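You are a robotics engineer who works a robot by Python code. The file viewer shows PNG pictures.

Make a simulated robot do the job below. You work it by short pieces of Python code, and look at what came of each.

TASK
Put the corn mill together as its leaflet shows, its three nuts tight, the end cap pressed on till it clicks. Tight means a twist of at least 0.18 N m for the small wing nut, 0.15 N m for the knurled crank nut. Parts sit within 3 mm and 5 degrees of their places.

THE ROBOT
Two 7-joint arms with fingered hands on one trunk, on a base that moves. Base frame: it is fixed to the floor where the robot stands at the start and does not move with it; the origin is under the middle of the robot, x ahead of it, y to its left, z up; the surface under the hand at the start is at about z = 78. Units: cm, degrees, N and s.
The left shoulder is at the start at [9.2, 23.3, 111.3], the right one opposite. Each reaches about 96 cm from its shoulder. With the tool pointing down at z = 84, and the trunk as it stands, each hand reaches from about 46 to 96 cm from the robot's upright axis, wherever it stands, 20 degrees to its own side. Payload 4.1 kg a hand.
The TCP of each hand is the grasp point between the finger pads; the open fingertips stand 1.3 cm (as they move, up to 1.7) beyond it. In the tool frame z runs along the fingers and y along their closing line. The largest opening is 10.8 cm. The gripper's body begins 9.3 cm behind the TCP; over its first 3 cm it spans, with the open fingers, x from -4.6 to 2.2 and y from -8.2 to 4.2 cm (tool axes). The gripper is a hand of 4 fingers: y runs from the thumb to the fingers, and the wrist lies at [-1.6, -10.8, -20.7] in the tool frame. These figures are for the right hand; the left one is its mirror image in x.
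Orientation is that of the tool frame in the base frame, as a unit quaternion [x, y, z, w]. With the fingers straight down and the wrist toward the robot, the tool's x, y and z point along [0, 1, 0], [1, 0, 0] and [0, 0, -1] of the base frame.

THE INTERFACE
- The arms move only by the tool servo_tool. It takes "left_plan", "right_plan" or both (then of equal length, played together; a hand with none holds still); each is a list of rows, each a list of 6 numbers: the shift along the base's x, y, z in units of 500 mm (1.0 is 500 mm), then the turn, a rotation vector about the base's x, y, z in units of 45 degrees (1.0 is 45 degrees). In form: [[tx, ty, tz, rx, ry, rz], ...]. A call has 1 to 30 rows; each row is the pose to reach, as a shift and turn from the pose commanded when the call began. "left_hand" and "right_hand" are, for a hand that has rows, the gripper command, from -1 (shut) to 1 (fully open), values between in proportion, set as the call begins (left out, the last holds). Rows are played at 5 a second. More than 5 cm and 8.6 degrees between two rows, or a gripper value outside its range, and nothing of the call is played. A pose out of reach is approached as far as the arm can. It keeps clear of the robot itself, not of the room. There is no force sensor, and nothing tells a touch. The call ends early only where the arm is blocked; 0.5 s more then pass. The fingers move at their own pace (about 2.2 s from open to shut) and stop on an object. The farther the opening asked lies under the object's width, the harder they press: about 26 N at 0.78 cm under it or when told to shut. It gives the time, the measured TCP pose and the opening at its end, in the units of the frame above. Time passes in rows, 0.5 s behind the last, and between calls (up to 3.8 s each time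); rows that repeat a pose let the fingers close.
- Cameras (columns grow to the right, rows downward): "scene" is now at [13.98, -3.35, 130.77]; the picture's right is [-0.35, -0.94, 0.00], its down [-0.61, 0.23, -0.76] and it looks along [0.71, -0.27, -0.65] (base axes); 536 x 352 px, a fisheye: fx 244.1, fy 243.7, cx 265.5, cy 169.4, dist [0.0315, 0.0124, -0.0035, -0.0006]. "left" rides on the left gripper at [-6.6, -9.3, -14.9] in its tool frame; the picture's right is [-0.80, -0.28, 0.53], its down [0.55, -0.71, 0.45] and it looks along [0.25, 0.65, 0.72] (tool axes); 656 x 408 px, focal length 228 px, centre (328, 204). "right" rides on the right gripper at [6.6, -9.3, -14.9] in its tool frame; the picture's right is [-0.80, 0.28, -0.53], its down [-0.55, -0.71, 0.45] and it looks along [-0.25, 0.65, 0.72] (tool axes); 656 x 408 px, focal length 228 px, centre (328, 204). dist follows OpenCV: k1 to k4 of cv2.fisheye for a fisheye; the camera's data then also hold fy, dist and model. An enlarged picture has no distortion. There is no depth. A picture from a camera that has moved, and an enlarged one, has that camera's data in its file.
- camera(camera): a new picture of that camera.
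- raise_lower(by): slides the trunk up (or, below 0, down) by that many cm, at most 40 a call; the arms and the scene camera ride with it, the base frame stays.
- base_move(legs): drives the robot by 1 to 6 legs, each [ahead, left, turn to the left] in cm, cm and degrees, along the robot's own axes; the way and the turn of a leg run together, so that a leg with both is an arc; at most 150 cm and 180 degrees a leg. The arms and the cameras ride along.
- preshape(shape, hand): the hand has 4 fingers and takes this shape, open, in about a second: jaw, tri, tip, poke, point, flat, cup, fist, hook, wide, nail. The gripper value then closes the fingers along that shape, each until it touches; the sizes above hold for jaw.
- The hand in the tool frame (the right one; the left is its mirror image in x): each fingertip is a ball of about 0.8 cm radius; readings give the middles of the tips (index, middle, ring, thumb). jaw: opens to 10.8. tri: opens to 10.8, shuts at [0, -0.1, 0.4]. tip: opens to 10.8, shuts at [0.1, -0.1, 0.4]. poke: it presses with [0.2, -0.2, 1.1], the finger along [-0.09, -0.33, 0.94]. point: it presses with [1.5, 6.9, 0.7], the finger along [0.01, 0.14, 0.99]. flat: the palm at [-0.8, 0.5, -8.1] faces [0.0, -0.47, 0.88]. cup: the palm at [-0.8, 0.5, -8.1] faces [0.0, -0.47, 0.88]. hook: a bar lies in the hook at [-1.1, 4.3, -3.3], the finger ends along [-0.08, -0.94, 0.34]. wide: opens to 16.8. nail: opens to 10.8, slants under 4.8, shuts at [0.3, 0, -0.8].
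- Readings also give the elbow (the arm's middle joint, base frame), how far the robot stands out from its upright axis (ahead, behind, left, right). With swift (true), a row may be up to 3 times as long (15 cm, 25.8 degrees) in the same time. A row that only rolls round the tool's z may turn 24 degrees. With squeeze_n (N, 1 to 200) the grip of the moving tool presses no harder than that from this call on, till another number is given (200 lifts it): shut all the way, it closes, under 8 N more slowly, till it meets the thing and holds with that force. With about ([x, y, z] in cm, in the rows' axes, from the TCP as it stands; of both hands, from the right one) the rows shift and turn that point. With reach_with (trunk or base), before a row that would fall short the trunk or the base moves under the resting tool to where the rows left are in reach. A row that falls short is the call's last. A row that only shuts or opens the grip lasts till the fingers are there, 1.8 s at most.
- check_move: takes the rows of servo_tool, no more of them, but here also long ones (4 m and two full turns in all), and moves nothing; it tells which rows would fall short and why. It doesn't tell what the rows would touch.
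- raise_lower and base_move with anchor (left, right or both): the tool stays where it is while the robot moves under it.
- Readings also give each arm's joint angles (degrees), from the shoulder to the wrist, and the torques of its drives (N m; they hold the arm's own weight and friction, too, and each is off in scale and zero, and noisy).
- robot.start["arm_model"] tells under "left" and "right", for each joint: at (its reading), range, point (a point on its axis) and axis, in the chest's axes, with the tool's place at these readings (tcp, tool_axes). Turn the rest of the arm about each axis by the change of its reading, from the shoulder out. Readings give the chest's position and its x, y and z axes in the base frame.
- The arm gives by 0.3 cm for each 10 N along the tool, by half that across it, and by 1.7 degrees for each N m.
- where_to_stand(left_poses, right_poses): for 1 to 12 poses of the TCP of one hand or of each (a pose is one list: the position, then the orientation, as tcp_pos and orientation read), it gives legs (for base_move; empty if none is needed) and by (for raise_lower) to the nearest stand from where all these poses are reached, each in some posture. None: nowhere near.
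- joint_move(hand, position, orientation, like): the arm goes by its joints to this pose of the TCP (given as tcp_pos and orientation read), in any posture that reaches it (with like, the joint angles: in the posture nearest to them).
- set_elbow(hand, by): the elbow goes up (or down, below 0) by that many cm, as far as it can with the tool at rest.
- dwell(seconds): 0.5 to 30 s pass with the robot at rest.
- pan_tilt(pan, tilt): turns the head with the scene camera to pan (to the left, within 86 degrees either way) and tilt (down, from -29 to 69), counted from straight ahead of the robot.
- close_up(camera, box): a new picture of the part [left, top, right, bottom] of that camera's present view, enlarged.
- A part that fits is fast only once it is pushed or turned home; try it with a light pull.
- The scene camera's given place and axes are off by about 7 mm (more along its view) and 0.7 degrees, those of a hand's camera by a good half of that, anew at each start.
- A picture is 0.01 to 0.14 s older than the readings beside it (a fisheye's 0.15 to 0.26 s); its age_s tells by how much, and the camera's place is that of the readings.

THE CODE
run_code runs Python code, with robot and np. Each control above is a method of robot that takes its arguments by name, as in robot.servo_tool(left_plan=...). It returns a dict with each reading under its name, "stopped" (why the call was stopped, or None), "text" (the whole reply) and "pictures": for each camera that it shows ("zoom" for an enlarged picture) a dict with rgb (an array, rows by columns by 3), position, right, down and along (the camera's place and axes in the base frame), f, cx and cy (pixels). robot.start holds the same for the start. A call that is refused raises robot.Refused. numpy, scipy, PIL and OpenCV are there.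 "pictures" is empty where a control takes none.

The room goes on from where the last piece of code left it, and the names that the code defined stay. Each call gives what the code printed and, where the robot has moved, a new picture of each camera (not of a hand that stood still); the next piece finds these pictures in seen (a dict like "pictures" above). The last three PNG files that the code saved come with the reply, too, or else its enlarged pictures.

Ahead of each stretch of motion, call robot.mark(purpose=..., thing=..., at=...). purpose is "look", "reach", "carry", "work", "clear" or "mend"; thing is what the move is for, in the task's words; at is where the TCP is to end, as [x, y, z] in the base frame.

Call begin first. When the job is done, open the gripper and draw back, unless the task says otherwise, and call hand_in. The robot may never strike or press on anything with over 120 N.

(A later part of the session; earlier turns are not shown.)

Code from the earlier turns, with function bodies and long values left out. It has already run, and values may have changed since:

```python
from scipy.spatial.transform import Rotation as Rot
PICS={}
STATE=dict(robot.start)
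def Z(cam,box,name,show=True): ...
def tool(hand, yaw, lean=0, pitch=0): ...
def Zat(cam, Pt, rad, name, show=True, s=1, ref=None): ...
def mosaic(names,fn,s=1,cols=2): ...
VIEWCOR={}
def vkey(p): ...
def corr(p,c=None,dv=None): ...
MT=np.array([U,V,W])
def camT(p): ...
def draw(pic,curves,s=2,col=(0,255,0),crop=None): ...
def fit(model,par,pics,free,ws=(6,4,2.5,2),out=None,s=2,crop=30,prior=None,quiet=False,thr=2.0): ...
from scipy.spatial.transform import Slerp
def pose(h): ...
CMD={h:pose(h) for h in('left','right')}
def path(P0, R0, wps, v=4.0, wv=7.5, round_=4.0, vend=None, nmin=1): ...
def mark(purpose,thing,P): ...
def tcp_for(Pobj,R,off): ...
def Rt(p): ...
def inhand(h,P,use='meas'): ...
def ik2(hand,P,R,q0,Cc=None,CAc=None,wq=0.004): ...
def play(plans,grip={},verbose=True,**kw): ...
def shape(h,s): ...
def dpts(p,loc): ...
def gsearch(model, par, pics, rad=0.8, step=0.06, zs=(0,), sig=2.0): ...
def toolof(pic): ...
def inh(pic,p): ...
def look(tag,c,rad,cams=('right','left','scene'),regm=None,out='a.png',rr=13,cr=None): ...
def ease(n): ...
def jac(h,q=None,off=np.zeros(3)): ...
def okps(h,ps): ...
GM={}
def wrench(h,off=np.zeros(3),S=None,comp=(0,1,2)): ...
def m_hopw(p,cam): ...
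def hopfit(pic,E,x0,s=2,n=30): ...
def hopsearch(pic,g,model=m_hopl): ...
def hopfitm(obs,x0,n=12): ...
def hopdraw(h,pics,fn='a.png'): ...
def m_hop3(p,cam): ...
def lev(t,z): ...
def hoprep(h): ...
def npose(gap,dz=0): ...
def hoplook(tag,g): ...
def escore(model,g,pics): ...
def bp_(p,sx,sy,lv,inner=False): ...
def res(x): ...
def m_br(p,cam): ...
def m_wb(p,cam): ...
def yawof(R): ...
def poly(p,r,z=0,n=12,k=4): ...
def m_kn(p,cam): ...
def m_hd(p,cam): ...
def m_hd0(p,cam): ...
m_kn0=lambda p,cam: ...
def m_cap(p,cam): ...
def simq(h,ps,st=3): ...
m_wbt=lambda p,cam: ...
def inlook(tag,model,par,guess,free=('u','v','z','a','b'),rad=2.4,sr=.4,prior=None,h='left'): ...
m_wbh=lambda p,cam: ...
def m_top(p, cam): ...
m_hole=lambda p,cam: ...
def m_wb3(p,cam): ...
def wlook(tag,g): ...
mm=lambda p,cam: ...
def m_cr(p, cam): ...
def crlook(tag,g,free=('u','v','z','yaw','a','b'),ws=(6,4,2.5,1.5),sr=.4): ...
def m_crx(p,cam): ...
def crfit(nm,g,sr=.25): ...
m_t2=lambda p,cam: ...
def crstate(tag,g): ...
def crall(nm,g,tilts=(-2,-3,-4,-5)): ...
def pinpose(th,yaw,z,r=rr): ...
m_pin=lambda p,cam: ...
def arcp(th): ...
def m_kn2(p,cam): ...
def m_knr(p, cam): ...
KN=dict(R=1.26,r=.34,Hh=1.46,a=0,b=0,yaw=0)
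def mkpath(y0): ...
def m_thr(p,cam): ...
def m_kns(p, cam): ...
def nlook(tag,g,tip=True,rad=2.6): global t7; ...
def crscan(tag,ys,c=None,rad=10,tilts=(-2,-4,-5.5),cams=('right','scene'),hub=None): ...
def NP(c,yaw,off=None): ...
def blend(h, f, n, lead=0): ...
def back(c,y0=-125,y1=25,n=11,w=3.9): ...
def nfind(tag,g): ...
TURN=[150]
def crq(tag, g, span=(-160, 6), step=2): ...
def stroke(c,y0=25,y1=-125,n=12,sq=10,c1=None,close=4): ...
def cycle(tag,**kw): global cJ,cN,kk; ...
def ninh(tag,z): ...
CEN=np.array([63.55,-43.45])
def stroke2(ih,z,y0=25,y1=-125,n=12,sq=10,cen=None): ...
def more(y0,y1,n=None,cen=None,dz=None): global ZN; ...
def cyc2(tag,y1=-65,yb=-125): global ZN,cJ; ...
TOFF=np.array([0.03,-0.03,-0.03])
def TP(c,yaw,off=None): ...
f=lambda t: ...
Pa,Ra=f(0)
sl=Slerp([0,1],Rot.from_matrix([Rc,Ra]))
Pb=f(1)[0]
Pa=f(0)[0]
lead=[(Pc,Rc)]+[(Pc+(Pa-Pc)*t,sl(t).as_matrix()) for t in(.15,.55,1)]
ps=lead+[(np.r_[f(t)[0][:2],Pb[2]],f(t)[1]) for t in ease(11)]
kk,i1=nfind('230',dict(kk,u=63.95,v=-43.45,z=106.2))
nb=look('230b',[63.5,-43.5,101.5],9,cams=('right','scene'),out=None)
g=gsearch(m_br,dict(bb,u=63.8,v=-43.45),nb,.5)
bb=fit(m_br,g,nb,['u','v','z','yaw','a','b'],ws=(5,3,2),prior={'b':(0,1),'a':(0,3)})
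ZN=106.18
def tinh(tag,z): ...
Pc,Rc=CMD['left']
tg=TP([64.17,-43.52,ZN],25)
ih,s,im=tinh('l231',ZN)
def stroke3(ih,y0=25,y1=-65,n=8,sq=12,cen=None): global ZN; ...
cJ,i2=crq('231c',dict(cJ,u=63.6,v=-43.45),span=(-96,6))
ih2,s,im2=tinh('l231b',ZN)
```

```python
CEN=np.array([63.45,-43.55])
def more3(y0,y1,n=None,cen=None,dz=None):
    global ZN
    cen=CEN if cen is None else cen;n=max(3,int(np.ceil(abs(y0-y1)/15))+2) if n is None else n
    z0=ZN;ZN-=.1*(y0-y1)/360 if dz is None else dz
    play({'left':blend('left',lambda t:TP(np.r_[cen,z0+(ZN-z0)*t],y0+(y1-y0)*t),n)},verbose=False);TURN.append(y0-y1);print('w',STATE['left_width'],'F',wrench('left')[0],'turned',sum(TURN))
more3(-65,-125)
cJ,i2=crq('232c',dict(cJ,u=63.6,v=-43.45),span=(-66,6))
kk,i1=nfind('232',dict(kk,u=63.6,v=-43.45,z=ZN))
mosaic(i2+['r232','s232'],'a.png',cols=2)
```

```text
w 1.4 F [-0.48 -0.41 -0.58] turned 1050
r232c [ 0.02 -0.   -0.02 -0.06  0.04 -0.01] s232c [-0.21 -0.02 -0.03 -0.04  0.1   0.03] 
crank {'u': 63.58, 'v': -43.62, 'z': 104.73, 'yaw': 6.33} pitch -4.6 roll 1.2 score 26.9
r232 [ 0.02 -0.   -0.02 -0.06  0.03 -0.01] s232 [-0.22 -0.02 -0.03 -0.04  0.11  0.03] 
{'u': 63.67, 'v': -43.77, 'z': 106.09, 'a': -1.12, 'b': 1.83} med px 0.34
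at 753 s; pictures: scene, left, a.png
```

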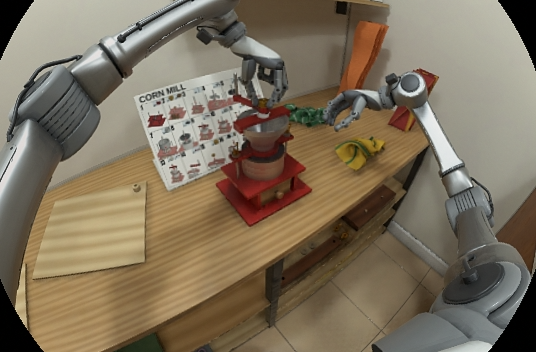

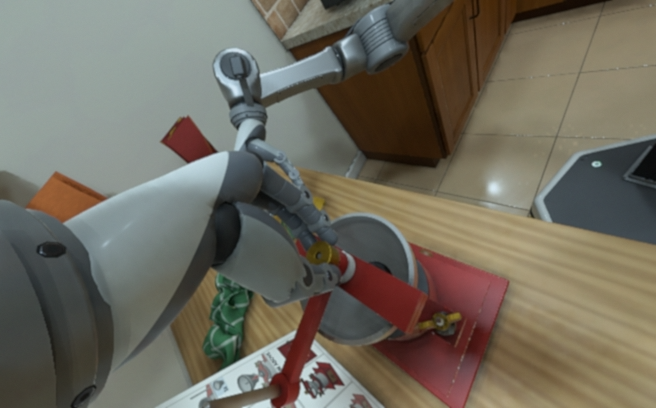

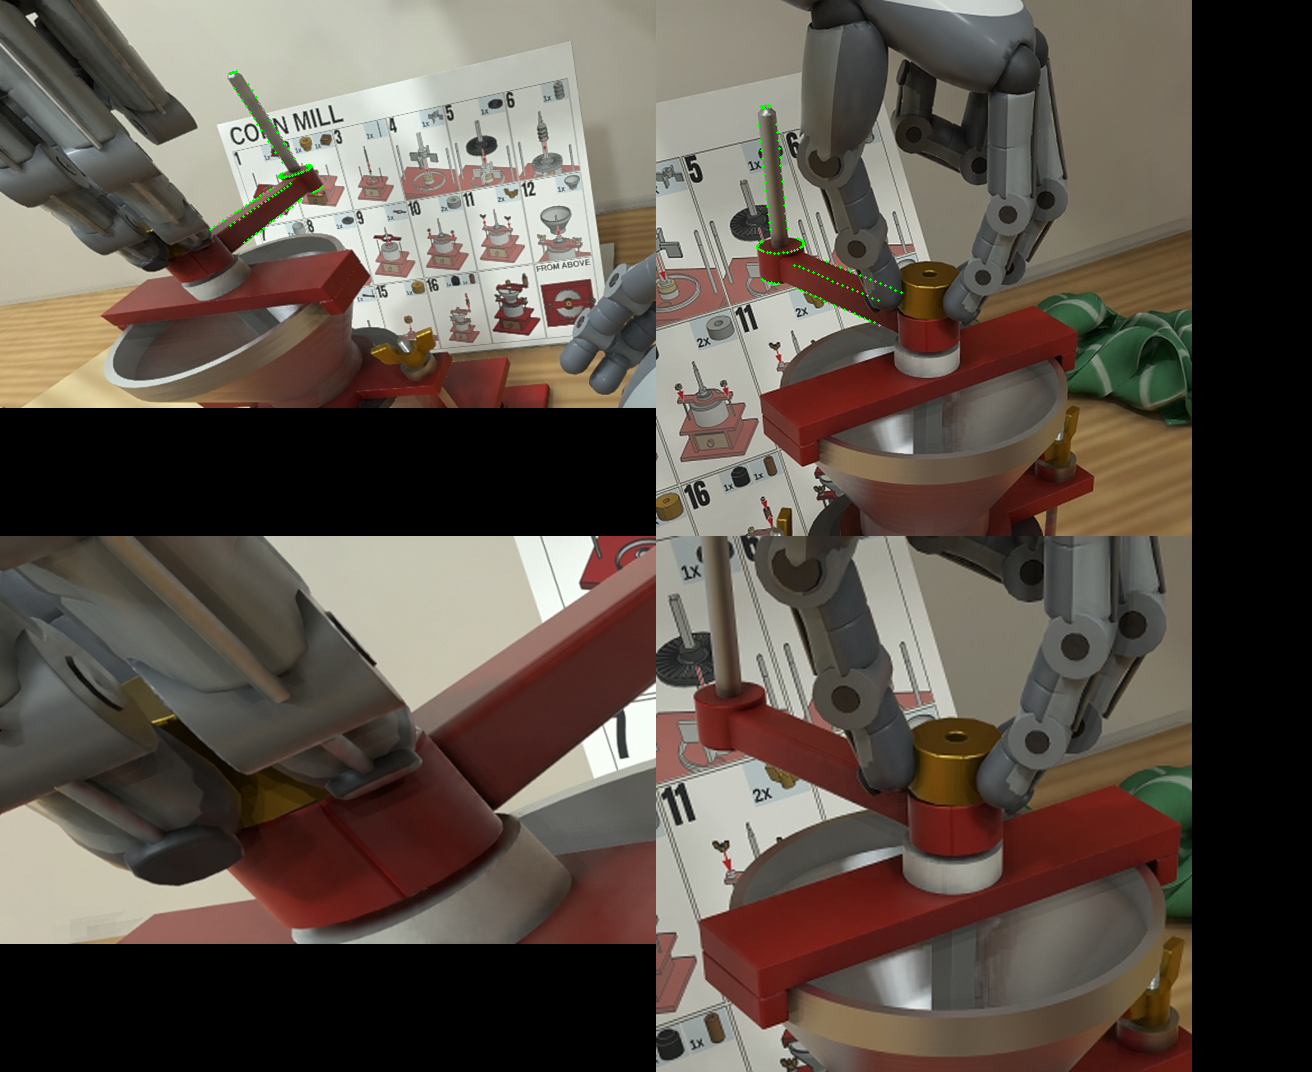

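```python
def back3(c,y0=-125,y1=25,w=3.7):
    n=max(6,int(abs(y1-y0)/15)+1);play({'left':blend('left',lambda t:TP(c,y0+(y1-y0)*t),n,3)},{'left':w},verbose=False)
def cyc3(tag,y1=-65,yb=-125,ys=25,sq=12,lean=.25):
    global ZN,cJ,kk
    yy=np.radians(cJ['yaw']);back3(np.r_[CEN+lean*np.array([np.cos(yy),np.sin(yy)]),ZN],y0=yb,y1=ys)
    kk,i1=nfind(tag,dict(kk,u=63.55+lean*np.cos(yy),v=-43.45+lean*np.sin(yy),z=ZN));ZN=.5*(ZN+kk['z'])
    ih,s,im=tinh('l'+tag+'i',ZN);print(ih,round(s,1));assert s>17 and np.hypot(*(ih-TOFF)[:2])<.6
    stroke3(ih,y0=ys,y1=y1,n=int((ys-y1)/15)+3,sq=sq)
    y0=cJ['yaw'];cJ,i2=crq(tag+'c',dict(cJ,u=63.58,v=-43.45),span=(y1-ys-6,6))
    mosaic(['r'+tag,im]+i2,'a.png',cols=2);return y0-cJ['yaw']
d=cyc3('233')
if cJ['yaw']>-25:
    more3(-65,-125);cJ,i2=crq('234c',dict(cJ,u=63.6,v=-43.45),span=(-66,6));mosaic(i2,'b.png',cols=2)
```

```text
r233 [-0.01 -0.02 -0.03 -0.13  0.22 -0.01] s233 [-0.28 -0.1  -0.12 -0.12  0.11  0.  ] 
{'u': 63.87, 'v': -43.43, 'z': 106.15, 'a': 0.03, 'b': 0.99} med px 0.28
[ 0.06  0.16 -0.04] 28.3
shift [0.16 0.11] w 1.77 F [-0.42 -0.45  1.98] turned 1140
r233c [-0.01 -0.01  0.   -0.2   0.15 -0.05] s233c [-0.34 -0.05 -0.09 -0.07  0.17  0.  ] 
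crank {'u': 63.73, 'v': -43.35, 'z': 104.63, 'yaw': -24.37} pitch -4.2 roll 0.2 score 21.0
w 1.77 F [-0.48  0.09  0.21] turned 1200
r234c [ 0.   -0.01  0.01 -0.09  0.16 -0.06] s234c [-0.31 -0.   -0.04 -0.02  0.15  0.04] 
crank {'u': 63.16, 'v': -43.84, 'z': 104.72, 'yaw': -57.52} pitch -4.2 roll 1.2 score 22.8
at 762 s; pictures: scene, left, a.png, b.png
```

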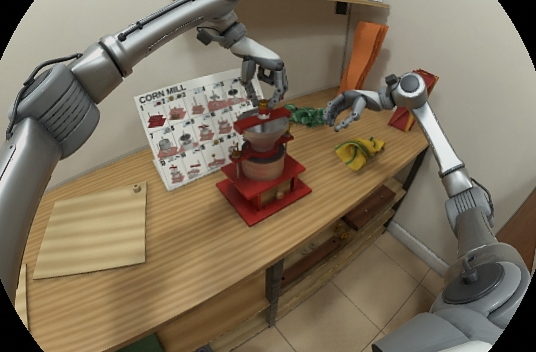

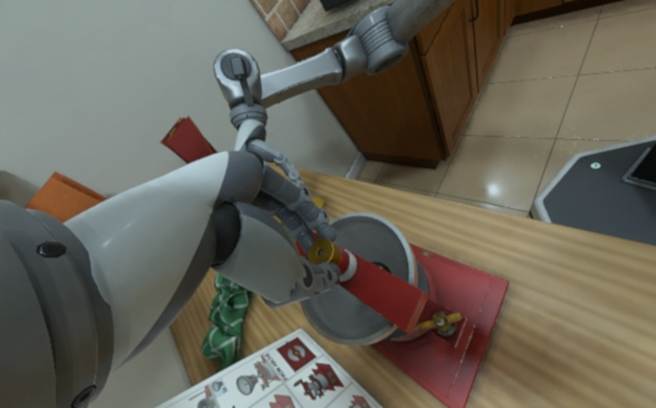

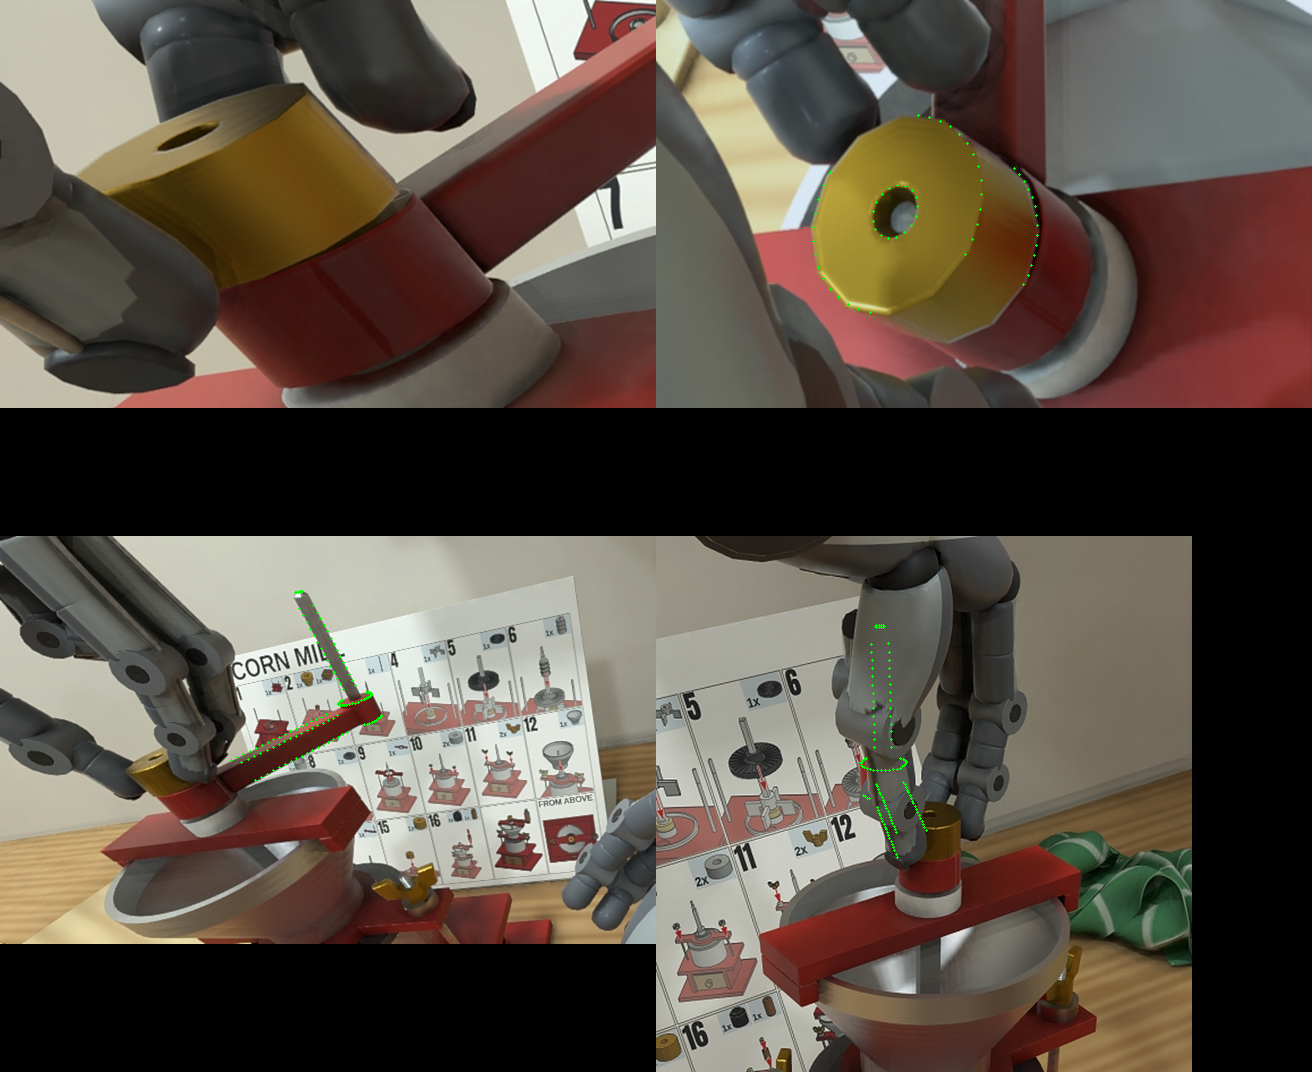

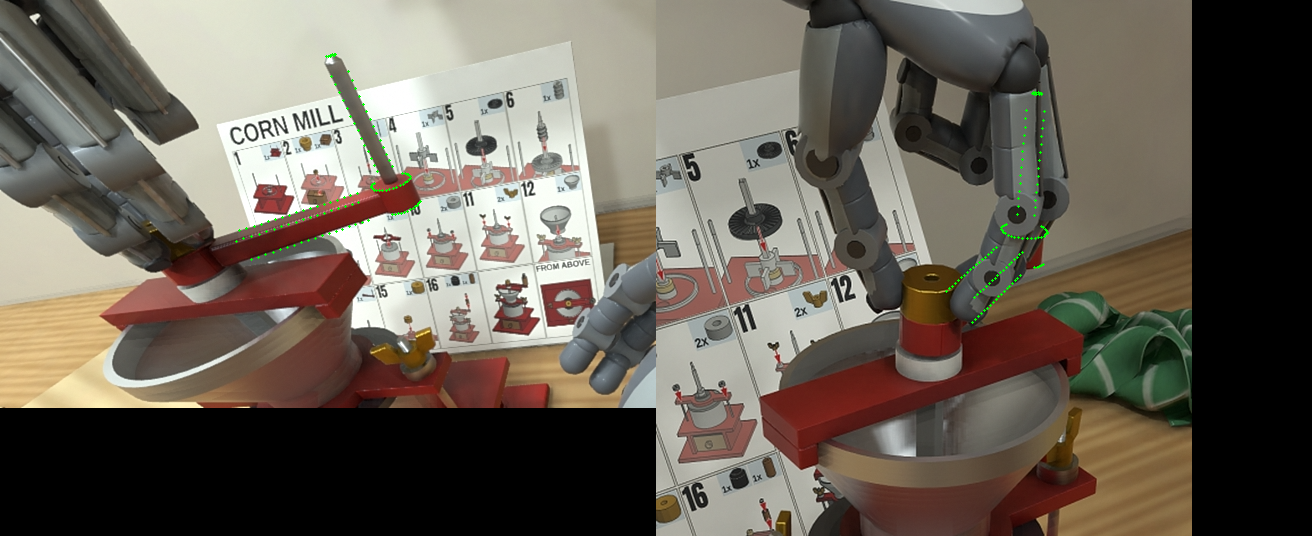

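```python
CEN=np.array([63.5,-43.5])
d=cyc3('235',y1=-10,lean=.15)
```

```text
r235 [ 0.02 -0.03 -0.   -0.01  0.03  0.  ] s235 [-0.25 -0.16 -0.08 -0.17  0.1   0.  ] 
{'u': 63.62, 'v': -43.57, 'z': 106.12, 'a': 0.03, 'b': 0.29} med px 0.43
[ 0.03 -0.04 -0.15] 29.3
shift [-0.01 -0.01] w 1.58 F [-0.67  0.38 -0.88] turned 1235
r235c [-0.01 -0.01 -0.02 -0.07  0.12 -0.02] s235c [-0.23 -0.07 -0.14 -0.08  0.05  0.01] 
crank {'u': 63.58, 'v': -43.49, 'z': 104.59, 'yaw': -64.99} pitch -3.5 roll 0.3 score 25.9
at 769 s; pictures: scene, left, a.png
```

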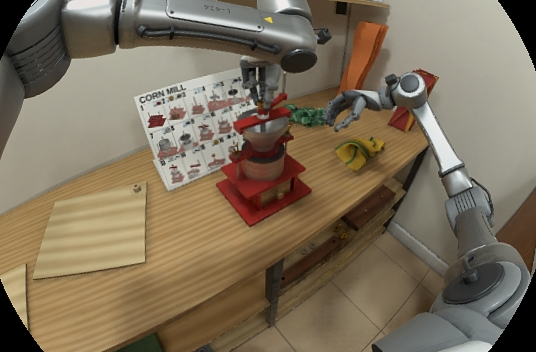

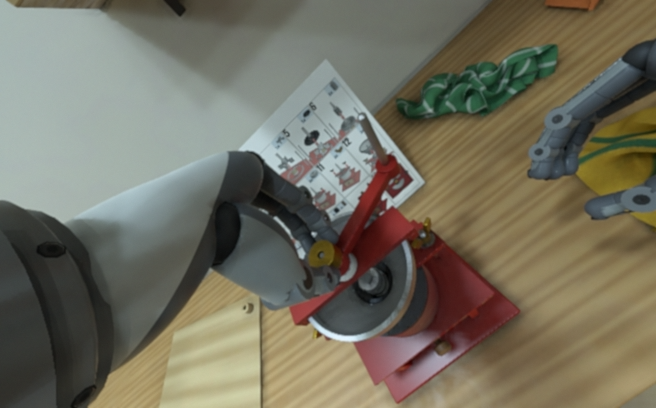

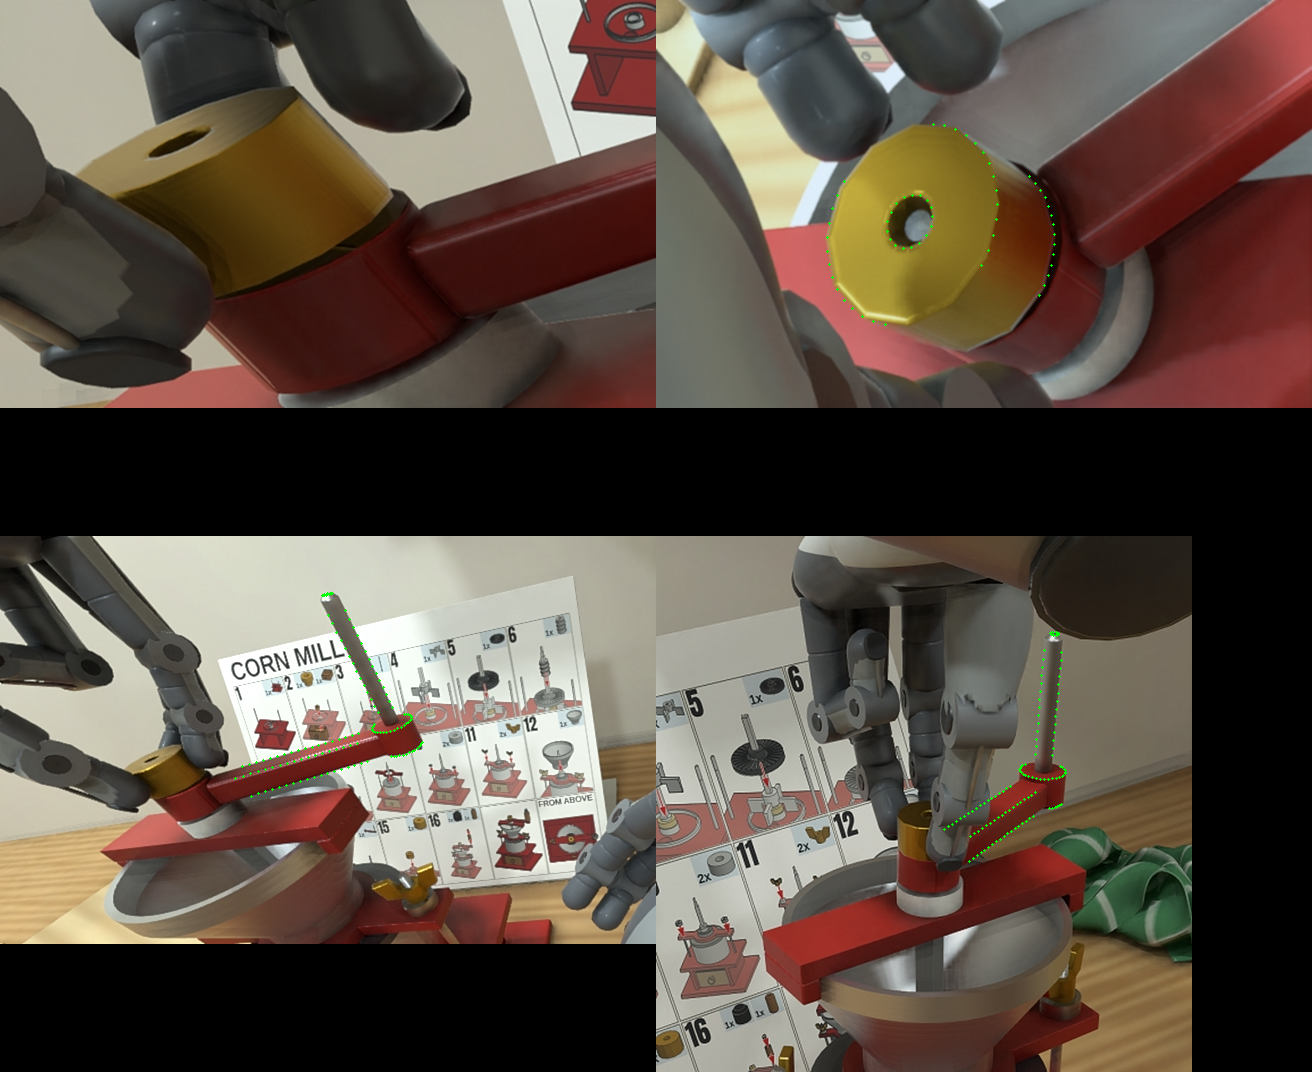

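```python
yh=-10;ratio=.55
for i in range(3):
    need=cJ['yaw']+86.5
    if need<3 or yh<=-124: break
    st=min(need/ratio,yh+125,50);y0=cJ['yaw']
    more3(yh,yh-st);yh-=st
    cJ,i2=crq(f'236{i}c',dict(cJ,u=63.55,v=-43.5),span=(-st-6,6),step=1.5);ratio=float(np.clip((y0-cJ['yaw'])/st*1.25,.45,1));print(yh,ratio)
mosaic(i2,'a.png',cols=2)
```

```text
w 1.61 F [ 0.22  0.08 -1.04] turned 1274.1176735197785
r2360c [-0.01 -0.02 -0.02 -0.09  0.14 -0.03] s2360c [-0.29 -0.03 -0.1  -0.04  0.09 -0.01] 
crank {'u': 63.53, 'v': -43.55, 'z': 104.64, 'yaw': -68.66} pitch -3.6 roll 0.6 score 25.6
-49.117673519778364 0.45
w 1.57 F [0.52 0.14 0.47] turned 1313.7665155025486
r2361c [-0.04 -0.01  0.   -0.06  0.24  0.  ] s2361c [-0.33 -0.03 -0.04 -0.05  0.15  0.02] 
crank {'u': 63.29, 'v': -43.67, 'z': 104.74, 'yaw': -74.16} pitch -4.0 roll 2.3 score 24.4
-88.76651550254843 0.45
w 1.58 F [-0.11  0.49 -0.6 ] turned 1341.1836132446956
r2362c [ 0.02 -0.01  0.01 -0.    0.02 -0.13] s2362c [-0.32 -0.03 -0.04 -0.04  0.16  0.03] 
crank {'u': 63.66, 'v': -43.54, 'z': 104.57, 'yaw': -86.73} pitch -3.0 roll 0.2 score 26.7
-116.18361324469561 0.5730731746662083
at 773 s; pictures: scene, left, a.png
```

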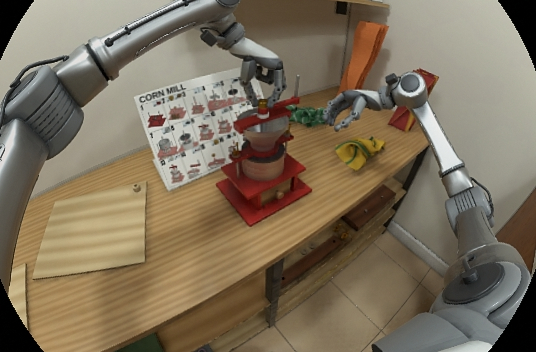

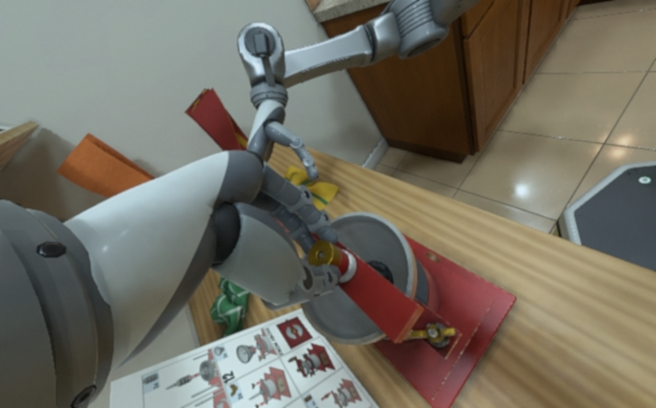

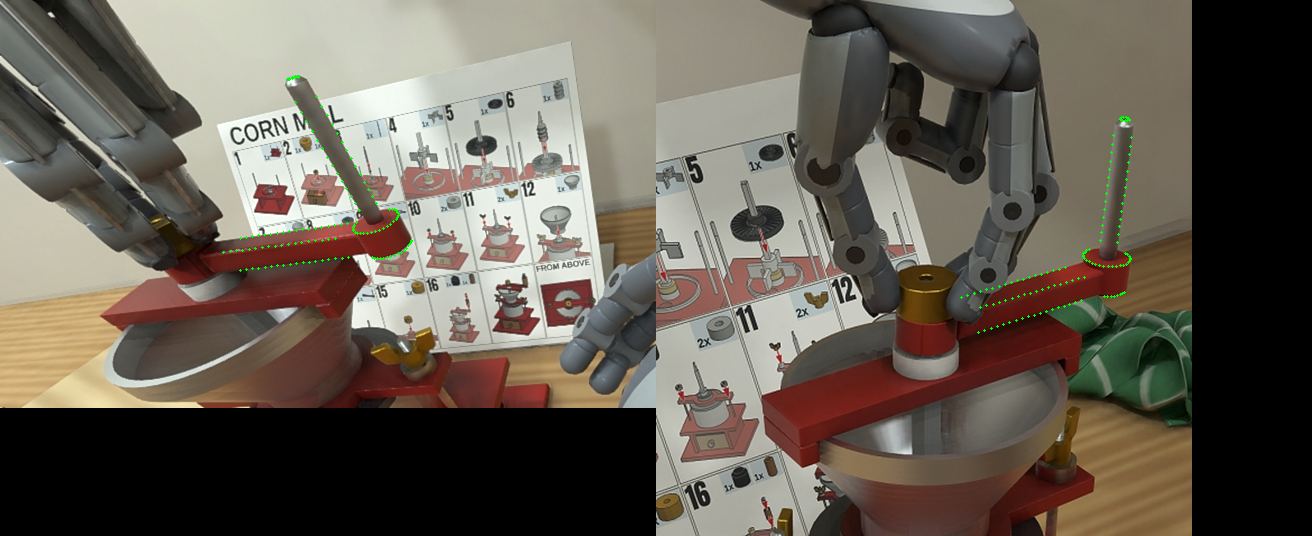

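```python
boss=dpts(cJ,[[10.5,0,-.7]])[0];print(boss)
RO=np.array([0.12,-0.1,0.35])
for yaw in (3,-12,-25):
  for lean in (46,60,75,90):
    R=tool('right',yaw,lean);P=tcp_for(boss,R,RO);zt=MT@R[:,2]
    ps=path(*CMD['right'],[(P-5*zt+[0,0,0],R),(P,R)],2.5,6,2)
    q=STATE['right_joint angles']
    for P_,R_ in ps: q,e=ik2('right',P_,R_,q)
    cam=P+MT@(R@np.array([6.6,-9.3,-14.9]))
    print(yaw,lean,okps('right',ps)[0],q.round(0),round(e,2),'cam',cam.round(0))
```

```text
[ 64.26 -53.98 103.32]
3 46 False [  47.   49.    4.   70.  -90.   92. -169.] 0.34 cam [ 55. -61. 119.]
3 60 True [  46.   40.   15.   65.  -90.   96. -168.] 0.0 cam [ 56. -64. 117.]
3 75 True [  45.   33.   25.   61.  -90.   99. -165.] 0.0 cam [ 56. -67. 114.]
3 90 True [  41.   32.   22.   59.  -77.   93. -161.] 0.0 cam [ 56. -70. 110.]
-12 46 True [  41.   57.   -2.   82.  -89.   76. -153.] 0.0 cam [ 54. -58. 119.]
-12 60 True [  36.   53.    3.   80.  -82.   73. -154.] 0.0 cam [ 53. -62. 117.]
-12 75 True [  32.   46.    7.   78.  -75.   70. -155.] 0.0 cam [ 53. -65. 114.]
-12 90 True [  29.   39.   11.   76.  -68.   67. -155.] 0.0 cam [ 52. -67. 110.]
-25 46 True [  37.   61.   -2.   92.  -98.   70. -136.] 0.0 cam [ 53. -56. 119.]
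-25 60 True [  31.   55.    4.   91.  -91.   64. -138.] 0.0 cam [ 52. -59. 117.]
-25 75 True [  26.   48.    9.   90.  -85.   58. -141.] 0.0 cam [ 50. -62. 114.]
-25 90 True [  23.   39.   13.   88.  -78.   54. -145.] 0.0 cam [ 49. -64. 110.]
at 773 s; pictures: scene
```

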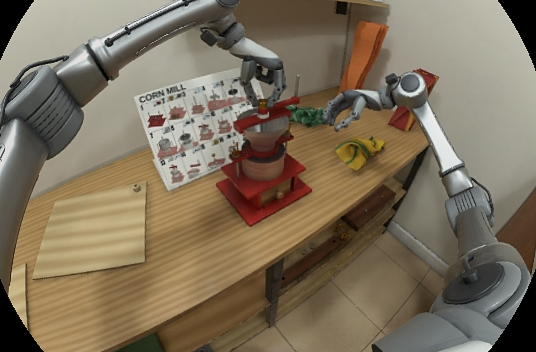

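```python
Rr=tool('right',-8,85);Pr=tcp_for(boss-[0,0,.05],Rr,RO);zt=MT@Rr[:,2]
mark('reach','crank',Pr)
shape('right','tip')
ps=path(*CMD['right'],[(Pr-7*zt+[0,0,-.5],Rr),(Pr-2.6*zt,Rr)],2.0,5,2);assert okps('right',ps)[0]
play({'right':ps},{'right':3.8})
nm=look('237',boss+[0,1,.5],4.5,cams=('right','scene'),out=None)
g=dict(cJ,use='abp',xs=[(5,9.1)]);g['ref']=dict(g);g=gsearch(m_cr,g,nm,.4,.04,zs=(-.15,0,.15));g=fit(m_cr,g,nm,['u','v','z'],ws=(6,4,2.5,1.5))
boss=dpts(g,[[10.5,0,-.7]])[0];print(boss,inhand('right',boss,'cmd'))
sv=VIEWCOR.pop(vkey(PICS['r237']));g2=gsearch(m_cr,dict(g,use='bp'),['r237'],.4,.04,zs=(-.15,0,.15));g2=fit(m_cr,g2,['r237'],['u','v','z'],ws=(6,4,2.5,1.5));print(inh('r237',dpts(g2,[[10.5,0,-.7]])[0]));VIEWCOR[vkey(PICS['r237'])]=sv
mosaic([draw(n,m_cr(g,camT(corr(n))),1) for n in nm],'a.png',cols=2)
```

```text
right t 774.3 T [ 58.24 -62.98  97.03] err [-0.15 -0.02  0.09] [0.05 0.03 0.21] w 10.41 tips [[-0.02, 5.74, 0.41], [-1.0, -0.43, -4.62], [-2.73, -0.77, -5.52], [-0.69, -5.9, 0.23]] q [26.7, 59.9, 6.6, 78.4, -82.2, 77.1, -168.3]
right t 777.2 T [ 63.84 -56.88 103.43] err [-0.11  0.03  0.02] [ 0.07  0.05 -0.01] w 4.0 tips [[0.0, 2.67, 0.37], [-1.02, -0.47, -5.14], [-2.72, -0.83, -6.02], [-0.25, -2.66, 0.31]] q [32.5, 43.6, 9.1, 69.9, -65.9, 74.2, -159.6]
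r237 [ 0.01 -0.01 -0.05 -0.01  0.32 -0.03] s237 [-0.26 -0.02 -0.07 -0.04  0.1   0.01] 
{'u': 63.54, 'v': -43.48, 'z': 104.64} med px 0.27
[ 64.14 -53.91 103.39] [ 0.24 -0.23  2.98]
{'u': 63.51, 'v': -43.42, 'z': 104.74} med px 0.27
[ 0.38 -0.12  3.04]
at 777 s; pictures: scene, right, a.png
```

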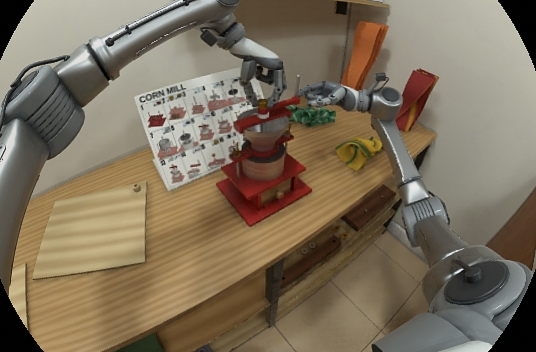

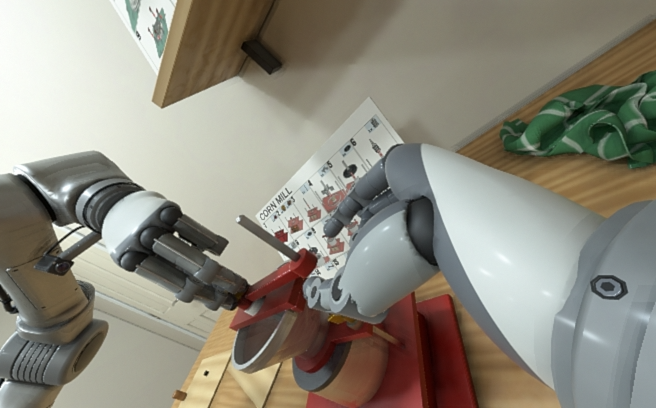

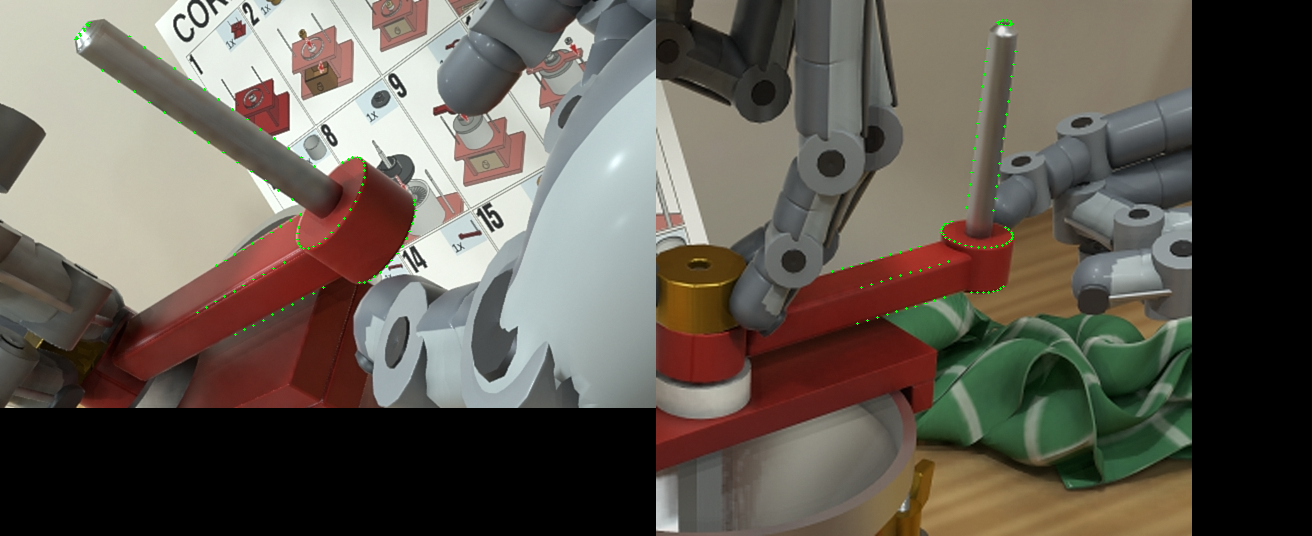

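```python
Pc,Rc=CMD['right'];d=MT@(Rc@(np.array([0.3,-.17,3.0])-RO));Pr=Pc+d
play({'right':[(Pc+d*t,Rc) for t in ease(5)]},verbose=False)
play({'right':[(Pr,Rc)]*5},{'right':0},squeeze_n=10)
mark('work','crank',Pr+[-.15,0,.45])
play({'right':[(Pr+np.array([-.15,-.02,.45])*t,Rc) for t in ease(4)]})
def crq2(tag,g,cams=('right','scene')):
    nm=look(tag,[63.8,-50,105.8],7.5,cams=cams,out=None);best=[]
    for t in (0,-1,-2,-3):
        yy=np.radians(g['yaw']);e=Rot.from_rotvec(np.radians(t)*np.array([np.sin(yy),-np.cos(yy),0])).as_euler('xyz',degrees=True)
        q=dict(g,a=e[0],b=e[1],use='abp',xs=[(2.5,9.1)]);q['ref']=dict(q);q=gsearch(m_cr,q,nm,.4,.05);q=fit(m_cr,q,nm,['u','v','z','yaw','a','b'],ws=(6,4,2.5,1.5),quiet=True,prior={'z':(104.62,.08)});best.append((escore(m_cr,q,nm),q))
    s,p=max(best,key=lambda t:t[0]);R_=Rt(p)
    print('crank',{k:round(p[k],2) for k in ('u','v','z','yaw')},'pitch %.1f roll %.1f score %.1f'%(np.degrees(np.arcsin(R_[2,0])),np.degrees(np.arcsin(R_[2,1])),s),'boss',dpts(p,[[10.5,0,-.7]])[0])
    return p,[draw(n,m_cr(p,camT(corr(n))),1) for n in nm]
cK,i2=crq2('238',dict(cJ,u=63.55,v=-43.5,yaw=-87.5));print(wrench('right')[0] if 'right' in GM else '')
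mosaic(i2,'a.png',cols=2)
```

```text
right t 781.2 T [ 64.13 -54.35 103.33] err [-0.12 -0.08 -0.03] [ 0.07  0.05 -0.01] w 1.66 tips [[0.09, 1.35, 0.39], [-0.91, -0.23, -6.29], [-2.7, -0.41, -7.09], [-0.15, -1.9, 0.32]] q [31.5, 42.3, 8.1, 74.4, -67.4, 71.3, -156.9]
right t 782.5 T [ 63.96 -54.22 103.83] err [-0.14  0.07  0.02] [ 0.07  0.05 -0.01] w 1.63 tips [[0.09, 1.35, 0.39], [-0.91, -0.23, -6.29], [-2.73, -0.43, -7.01], [-0.15, -1.9, 0.32]] q [31.7, 42.7, 8.2, 74.6, -67.3, 71.4, -156.5]
r238 [ 0.04 -0.1  -0.04  0.01  0.33 -0.01] s238 [-0.26 -0.02 -0.07 -0.04  0.11  0.01] 
crank {'u': 63.66, 'v': -43.52, 'z': 104.54, 'yaw': -89.19} pitch -0.4 roll 0.0 score 25.5 boss [ 63.81 -54.01 103.76]
at 783 s; pictures: scene, right, a.png
```

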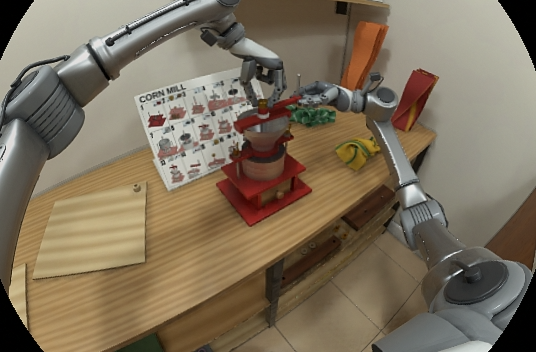

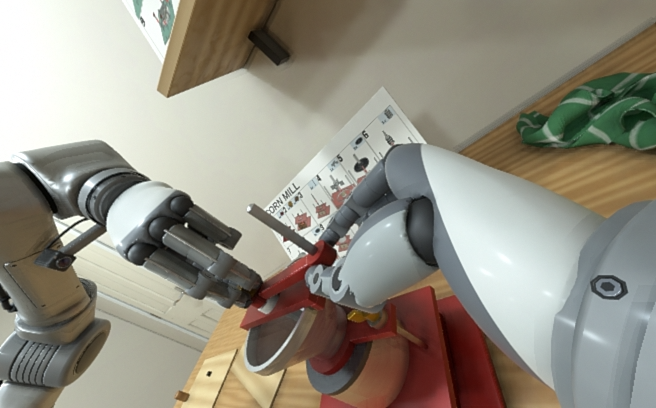

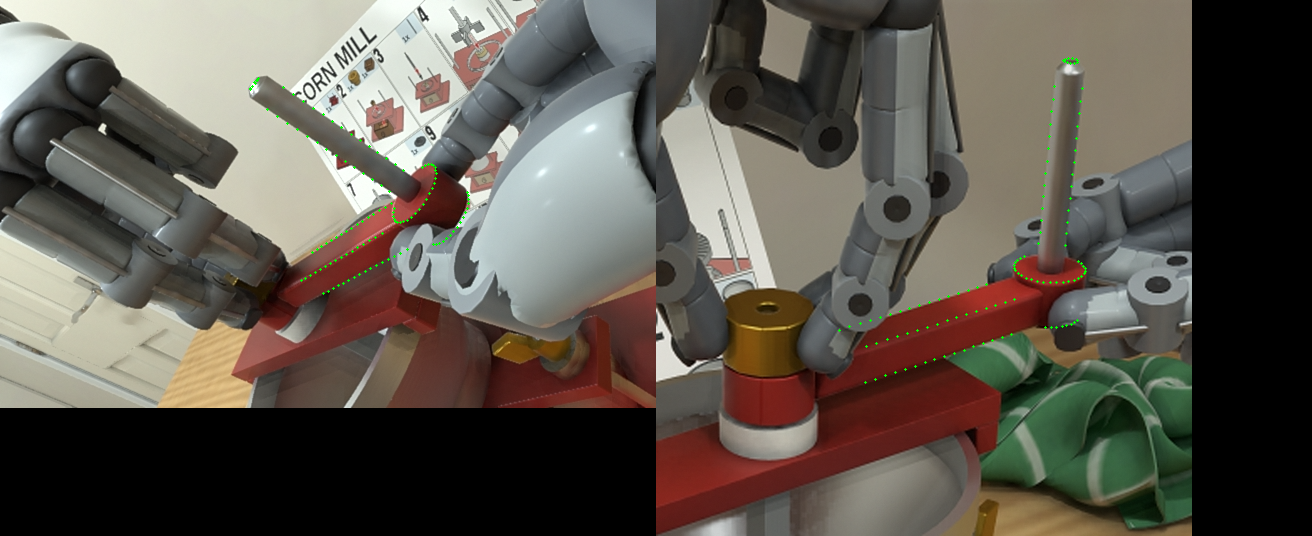

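```python
def rgauge(tag,ref=None):
    Z('right',RBOX,tag,False);p=PICS[tag];sv=VIEWCOR.pop(vkey(p),None)
    Pt,Rt_=toolof(tag);g=dict(cK,use='bp') if ref is None else ref
    g=dict(g);g['ref']=dict(g)
    if 'RIH' in globals():
        X=Pt+MT@(Rt_@RIH);b=dpts(g,[[10.5,0,-.7]])[0];g.update(u=g['u']+X[0]-b[0],v=g['v']+X[1]-b[1],z=g['z']+X[2]-b[2])
    g=gsearch(m_cr,g,[tag],.35,.03);g=fit(m_cr,g,[tag],['u','z'],ws=(5,3,1.5),quiet=True)
    ih=inh(tag,dpts(g,[[10.5,0,-.7]])[0])
    if sv is not None: VIEWCOR[vkey(p)]=sv
    return ih,np.array(STATE['right_joint torques']),np.array(STATE['left_joint torques'])
RBOX=[255,205,375,280]
g0=rgauge('r239');RIH=g0[0];print(g0)
def rforce(t,t0):
    A=jac('right',STATE['right_joint angles'],RO)[:3].T;sd=np.array([.5,.5,.4,.3,.08,.08,.08]);return np.linalg.lstsq(A/sd[:,None],(t-t0)/sd,rcond=None)[0].round(2)
ZN=106.1;CEN=np.array([63.5,-43.52])
mark('work','knurled crank nut',[63.5,-43.5,106.05])
back3(np.r_[CEN,ZN],y0=yh,y1=25)
g1=rgauge('r240');print('free',g1[0],rforce(g1[1],g0[1]))
nm=look('240',[63.55,-43.5,105],2.6,cams=('right','scene'),out=None)
ih,s,im=tinh('l240i',ZN);print(ih,round(s,1));assert s>17 and np.hypot(*(ih-TOFF)[:2])<.6
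stroke3(ih,y0=25,y1=-50,n=8,sq=14)
g2=rgauge('r241');print(g2[0],rforce(g2[1],g1[1]),(g2[1]-g1[1]).round(2),STATE['right_fingertips'])
mosaic(['r240','s240',im,'r241'],'a.png',cols=2)
```

```text
(array([ 0.04, -0.13,  0.47]), array([14.32, 15.73,  2.39,  4.28,  1.08, -0.98,  0.13]), array([25.6 , 11.81,  7.76, -0.56, -0.63,  0.37,  0.27]))
free [ 0.05 -0.15  0.44] [-0.28  0.88  0.14]
r240 [ 0.03 -0.11 -0.04 -0.    0.32 -0.02] s240 [-0.21 -0.08 -0.11 -0.08  0.06  0.02] 
[ 0.02 -0.   -0.01] 28.3
shift [0.03 0.01] w 1.77 F [ 0.55 -0.38  0.05] turned 1416.1836132446956
[ 0.04 -0.13  0.6 ] [-1.28 -0.75 -0.1 ] [-0.14  0.56  0.34 -0.04  0.1   0.15 -0.01] [[0.14, 1.44, 0.49], [-0.91, -0.23, -6.29], [-2.73, -0.43, -7.01], [-0.03, -1.78, 0.27]]
at 790 s; pictures: scene, left, a.png
```

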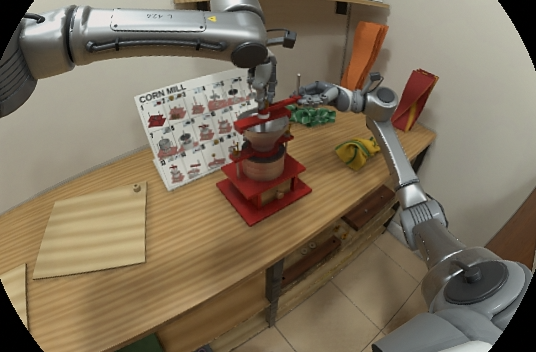

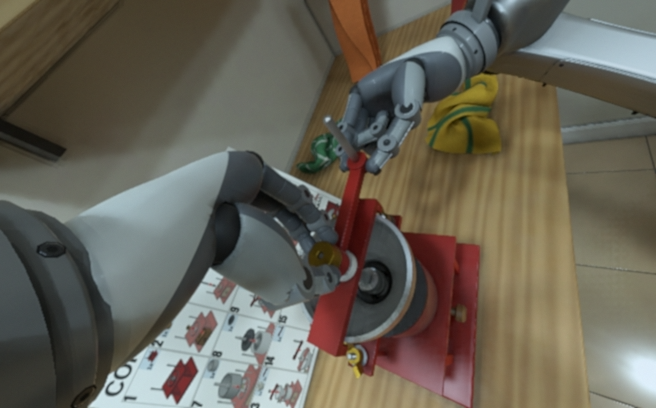

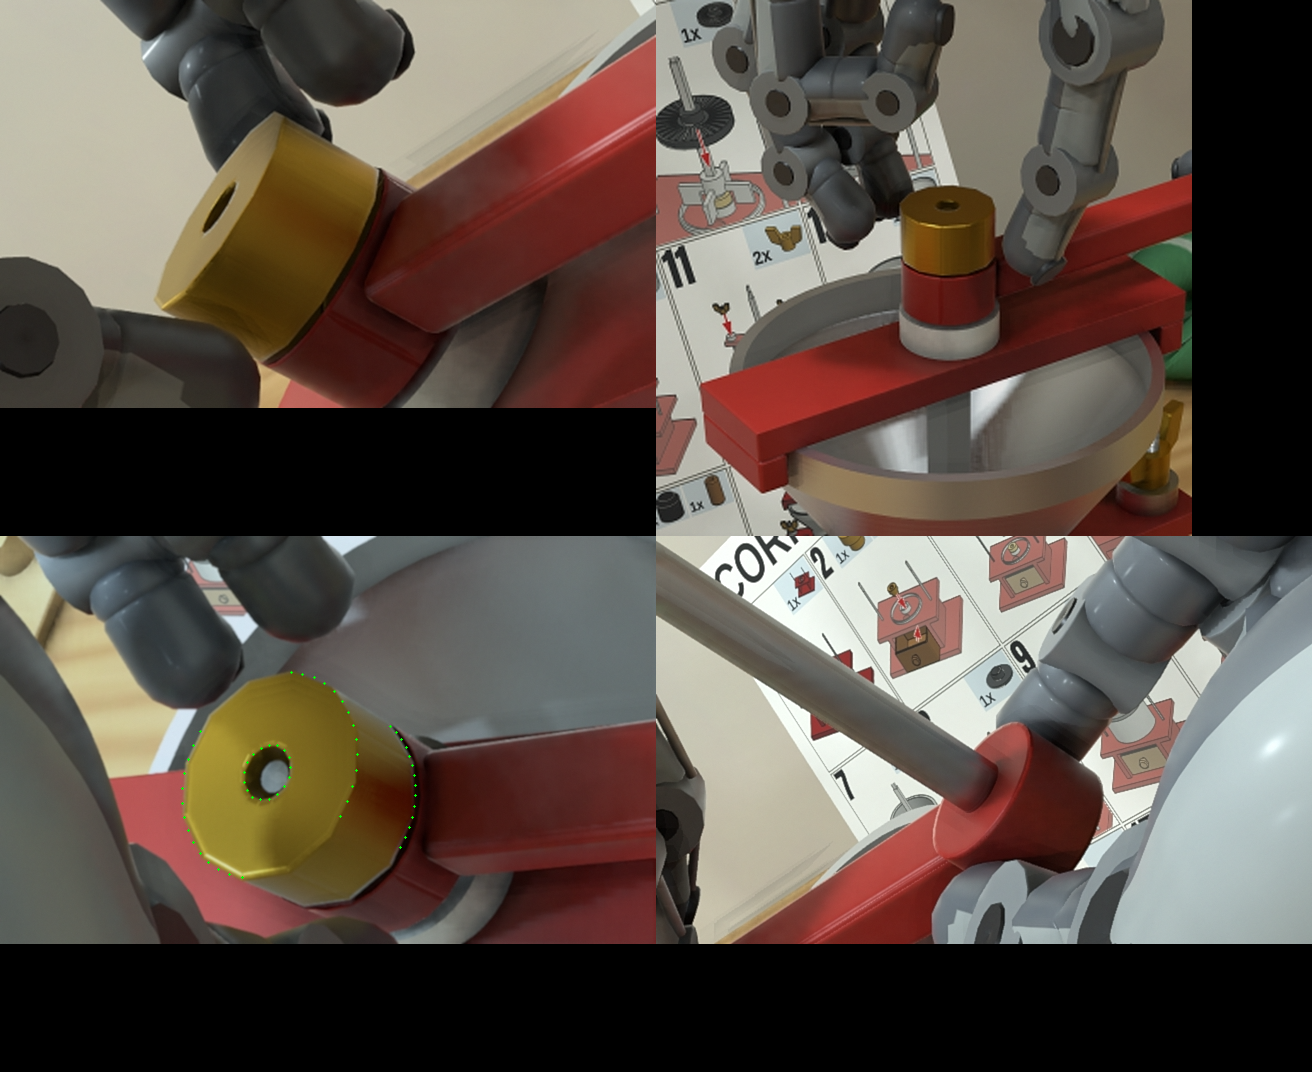

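```python
CEN=np.array([63.5,-43.6])
more3(-50,-110,n=6)
g3=rgauge('r242');print(g3[0],rforce(g3[1],g1[1]),(g3[1]-g1[1]).round(2),STATE['right_fingertips'])
Zat('scene',[63.55,-43.5,105],2.6,'s242',False)
ih,s,im=tinh('l242i',ZN);print(ih,round(s,1))
mosaic(['r242','s242',im],'a.png',cols=2)
```

```text
w 1.84 F [ 0.55 -0.6  -0.55] turned 1476.1836132446956
[ 0.03 -0.1   0.6 ] [-0.1   1.81 -0.11] [-0.07 -0.54 -0.3   0.85 -0.04  0.23 -0.05] [[0.14, 1.44, 0.49], [-0.91, -0.23, -6.29], [-2.73, -0.43, -7.01], [-0.03, -1.78, 0.27]]
[ 0.05 -0.14 -0.06] 27.2
at 792 s; pictures: scene, left, a.png
```

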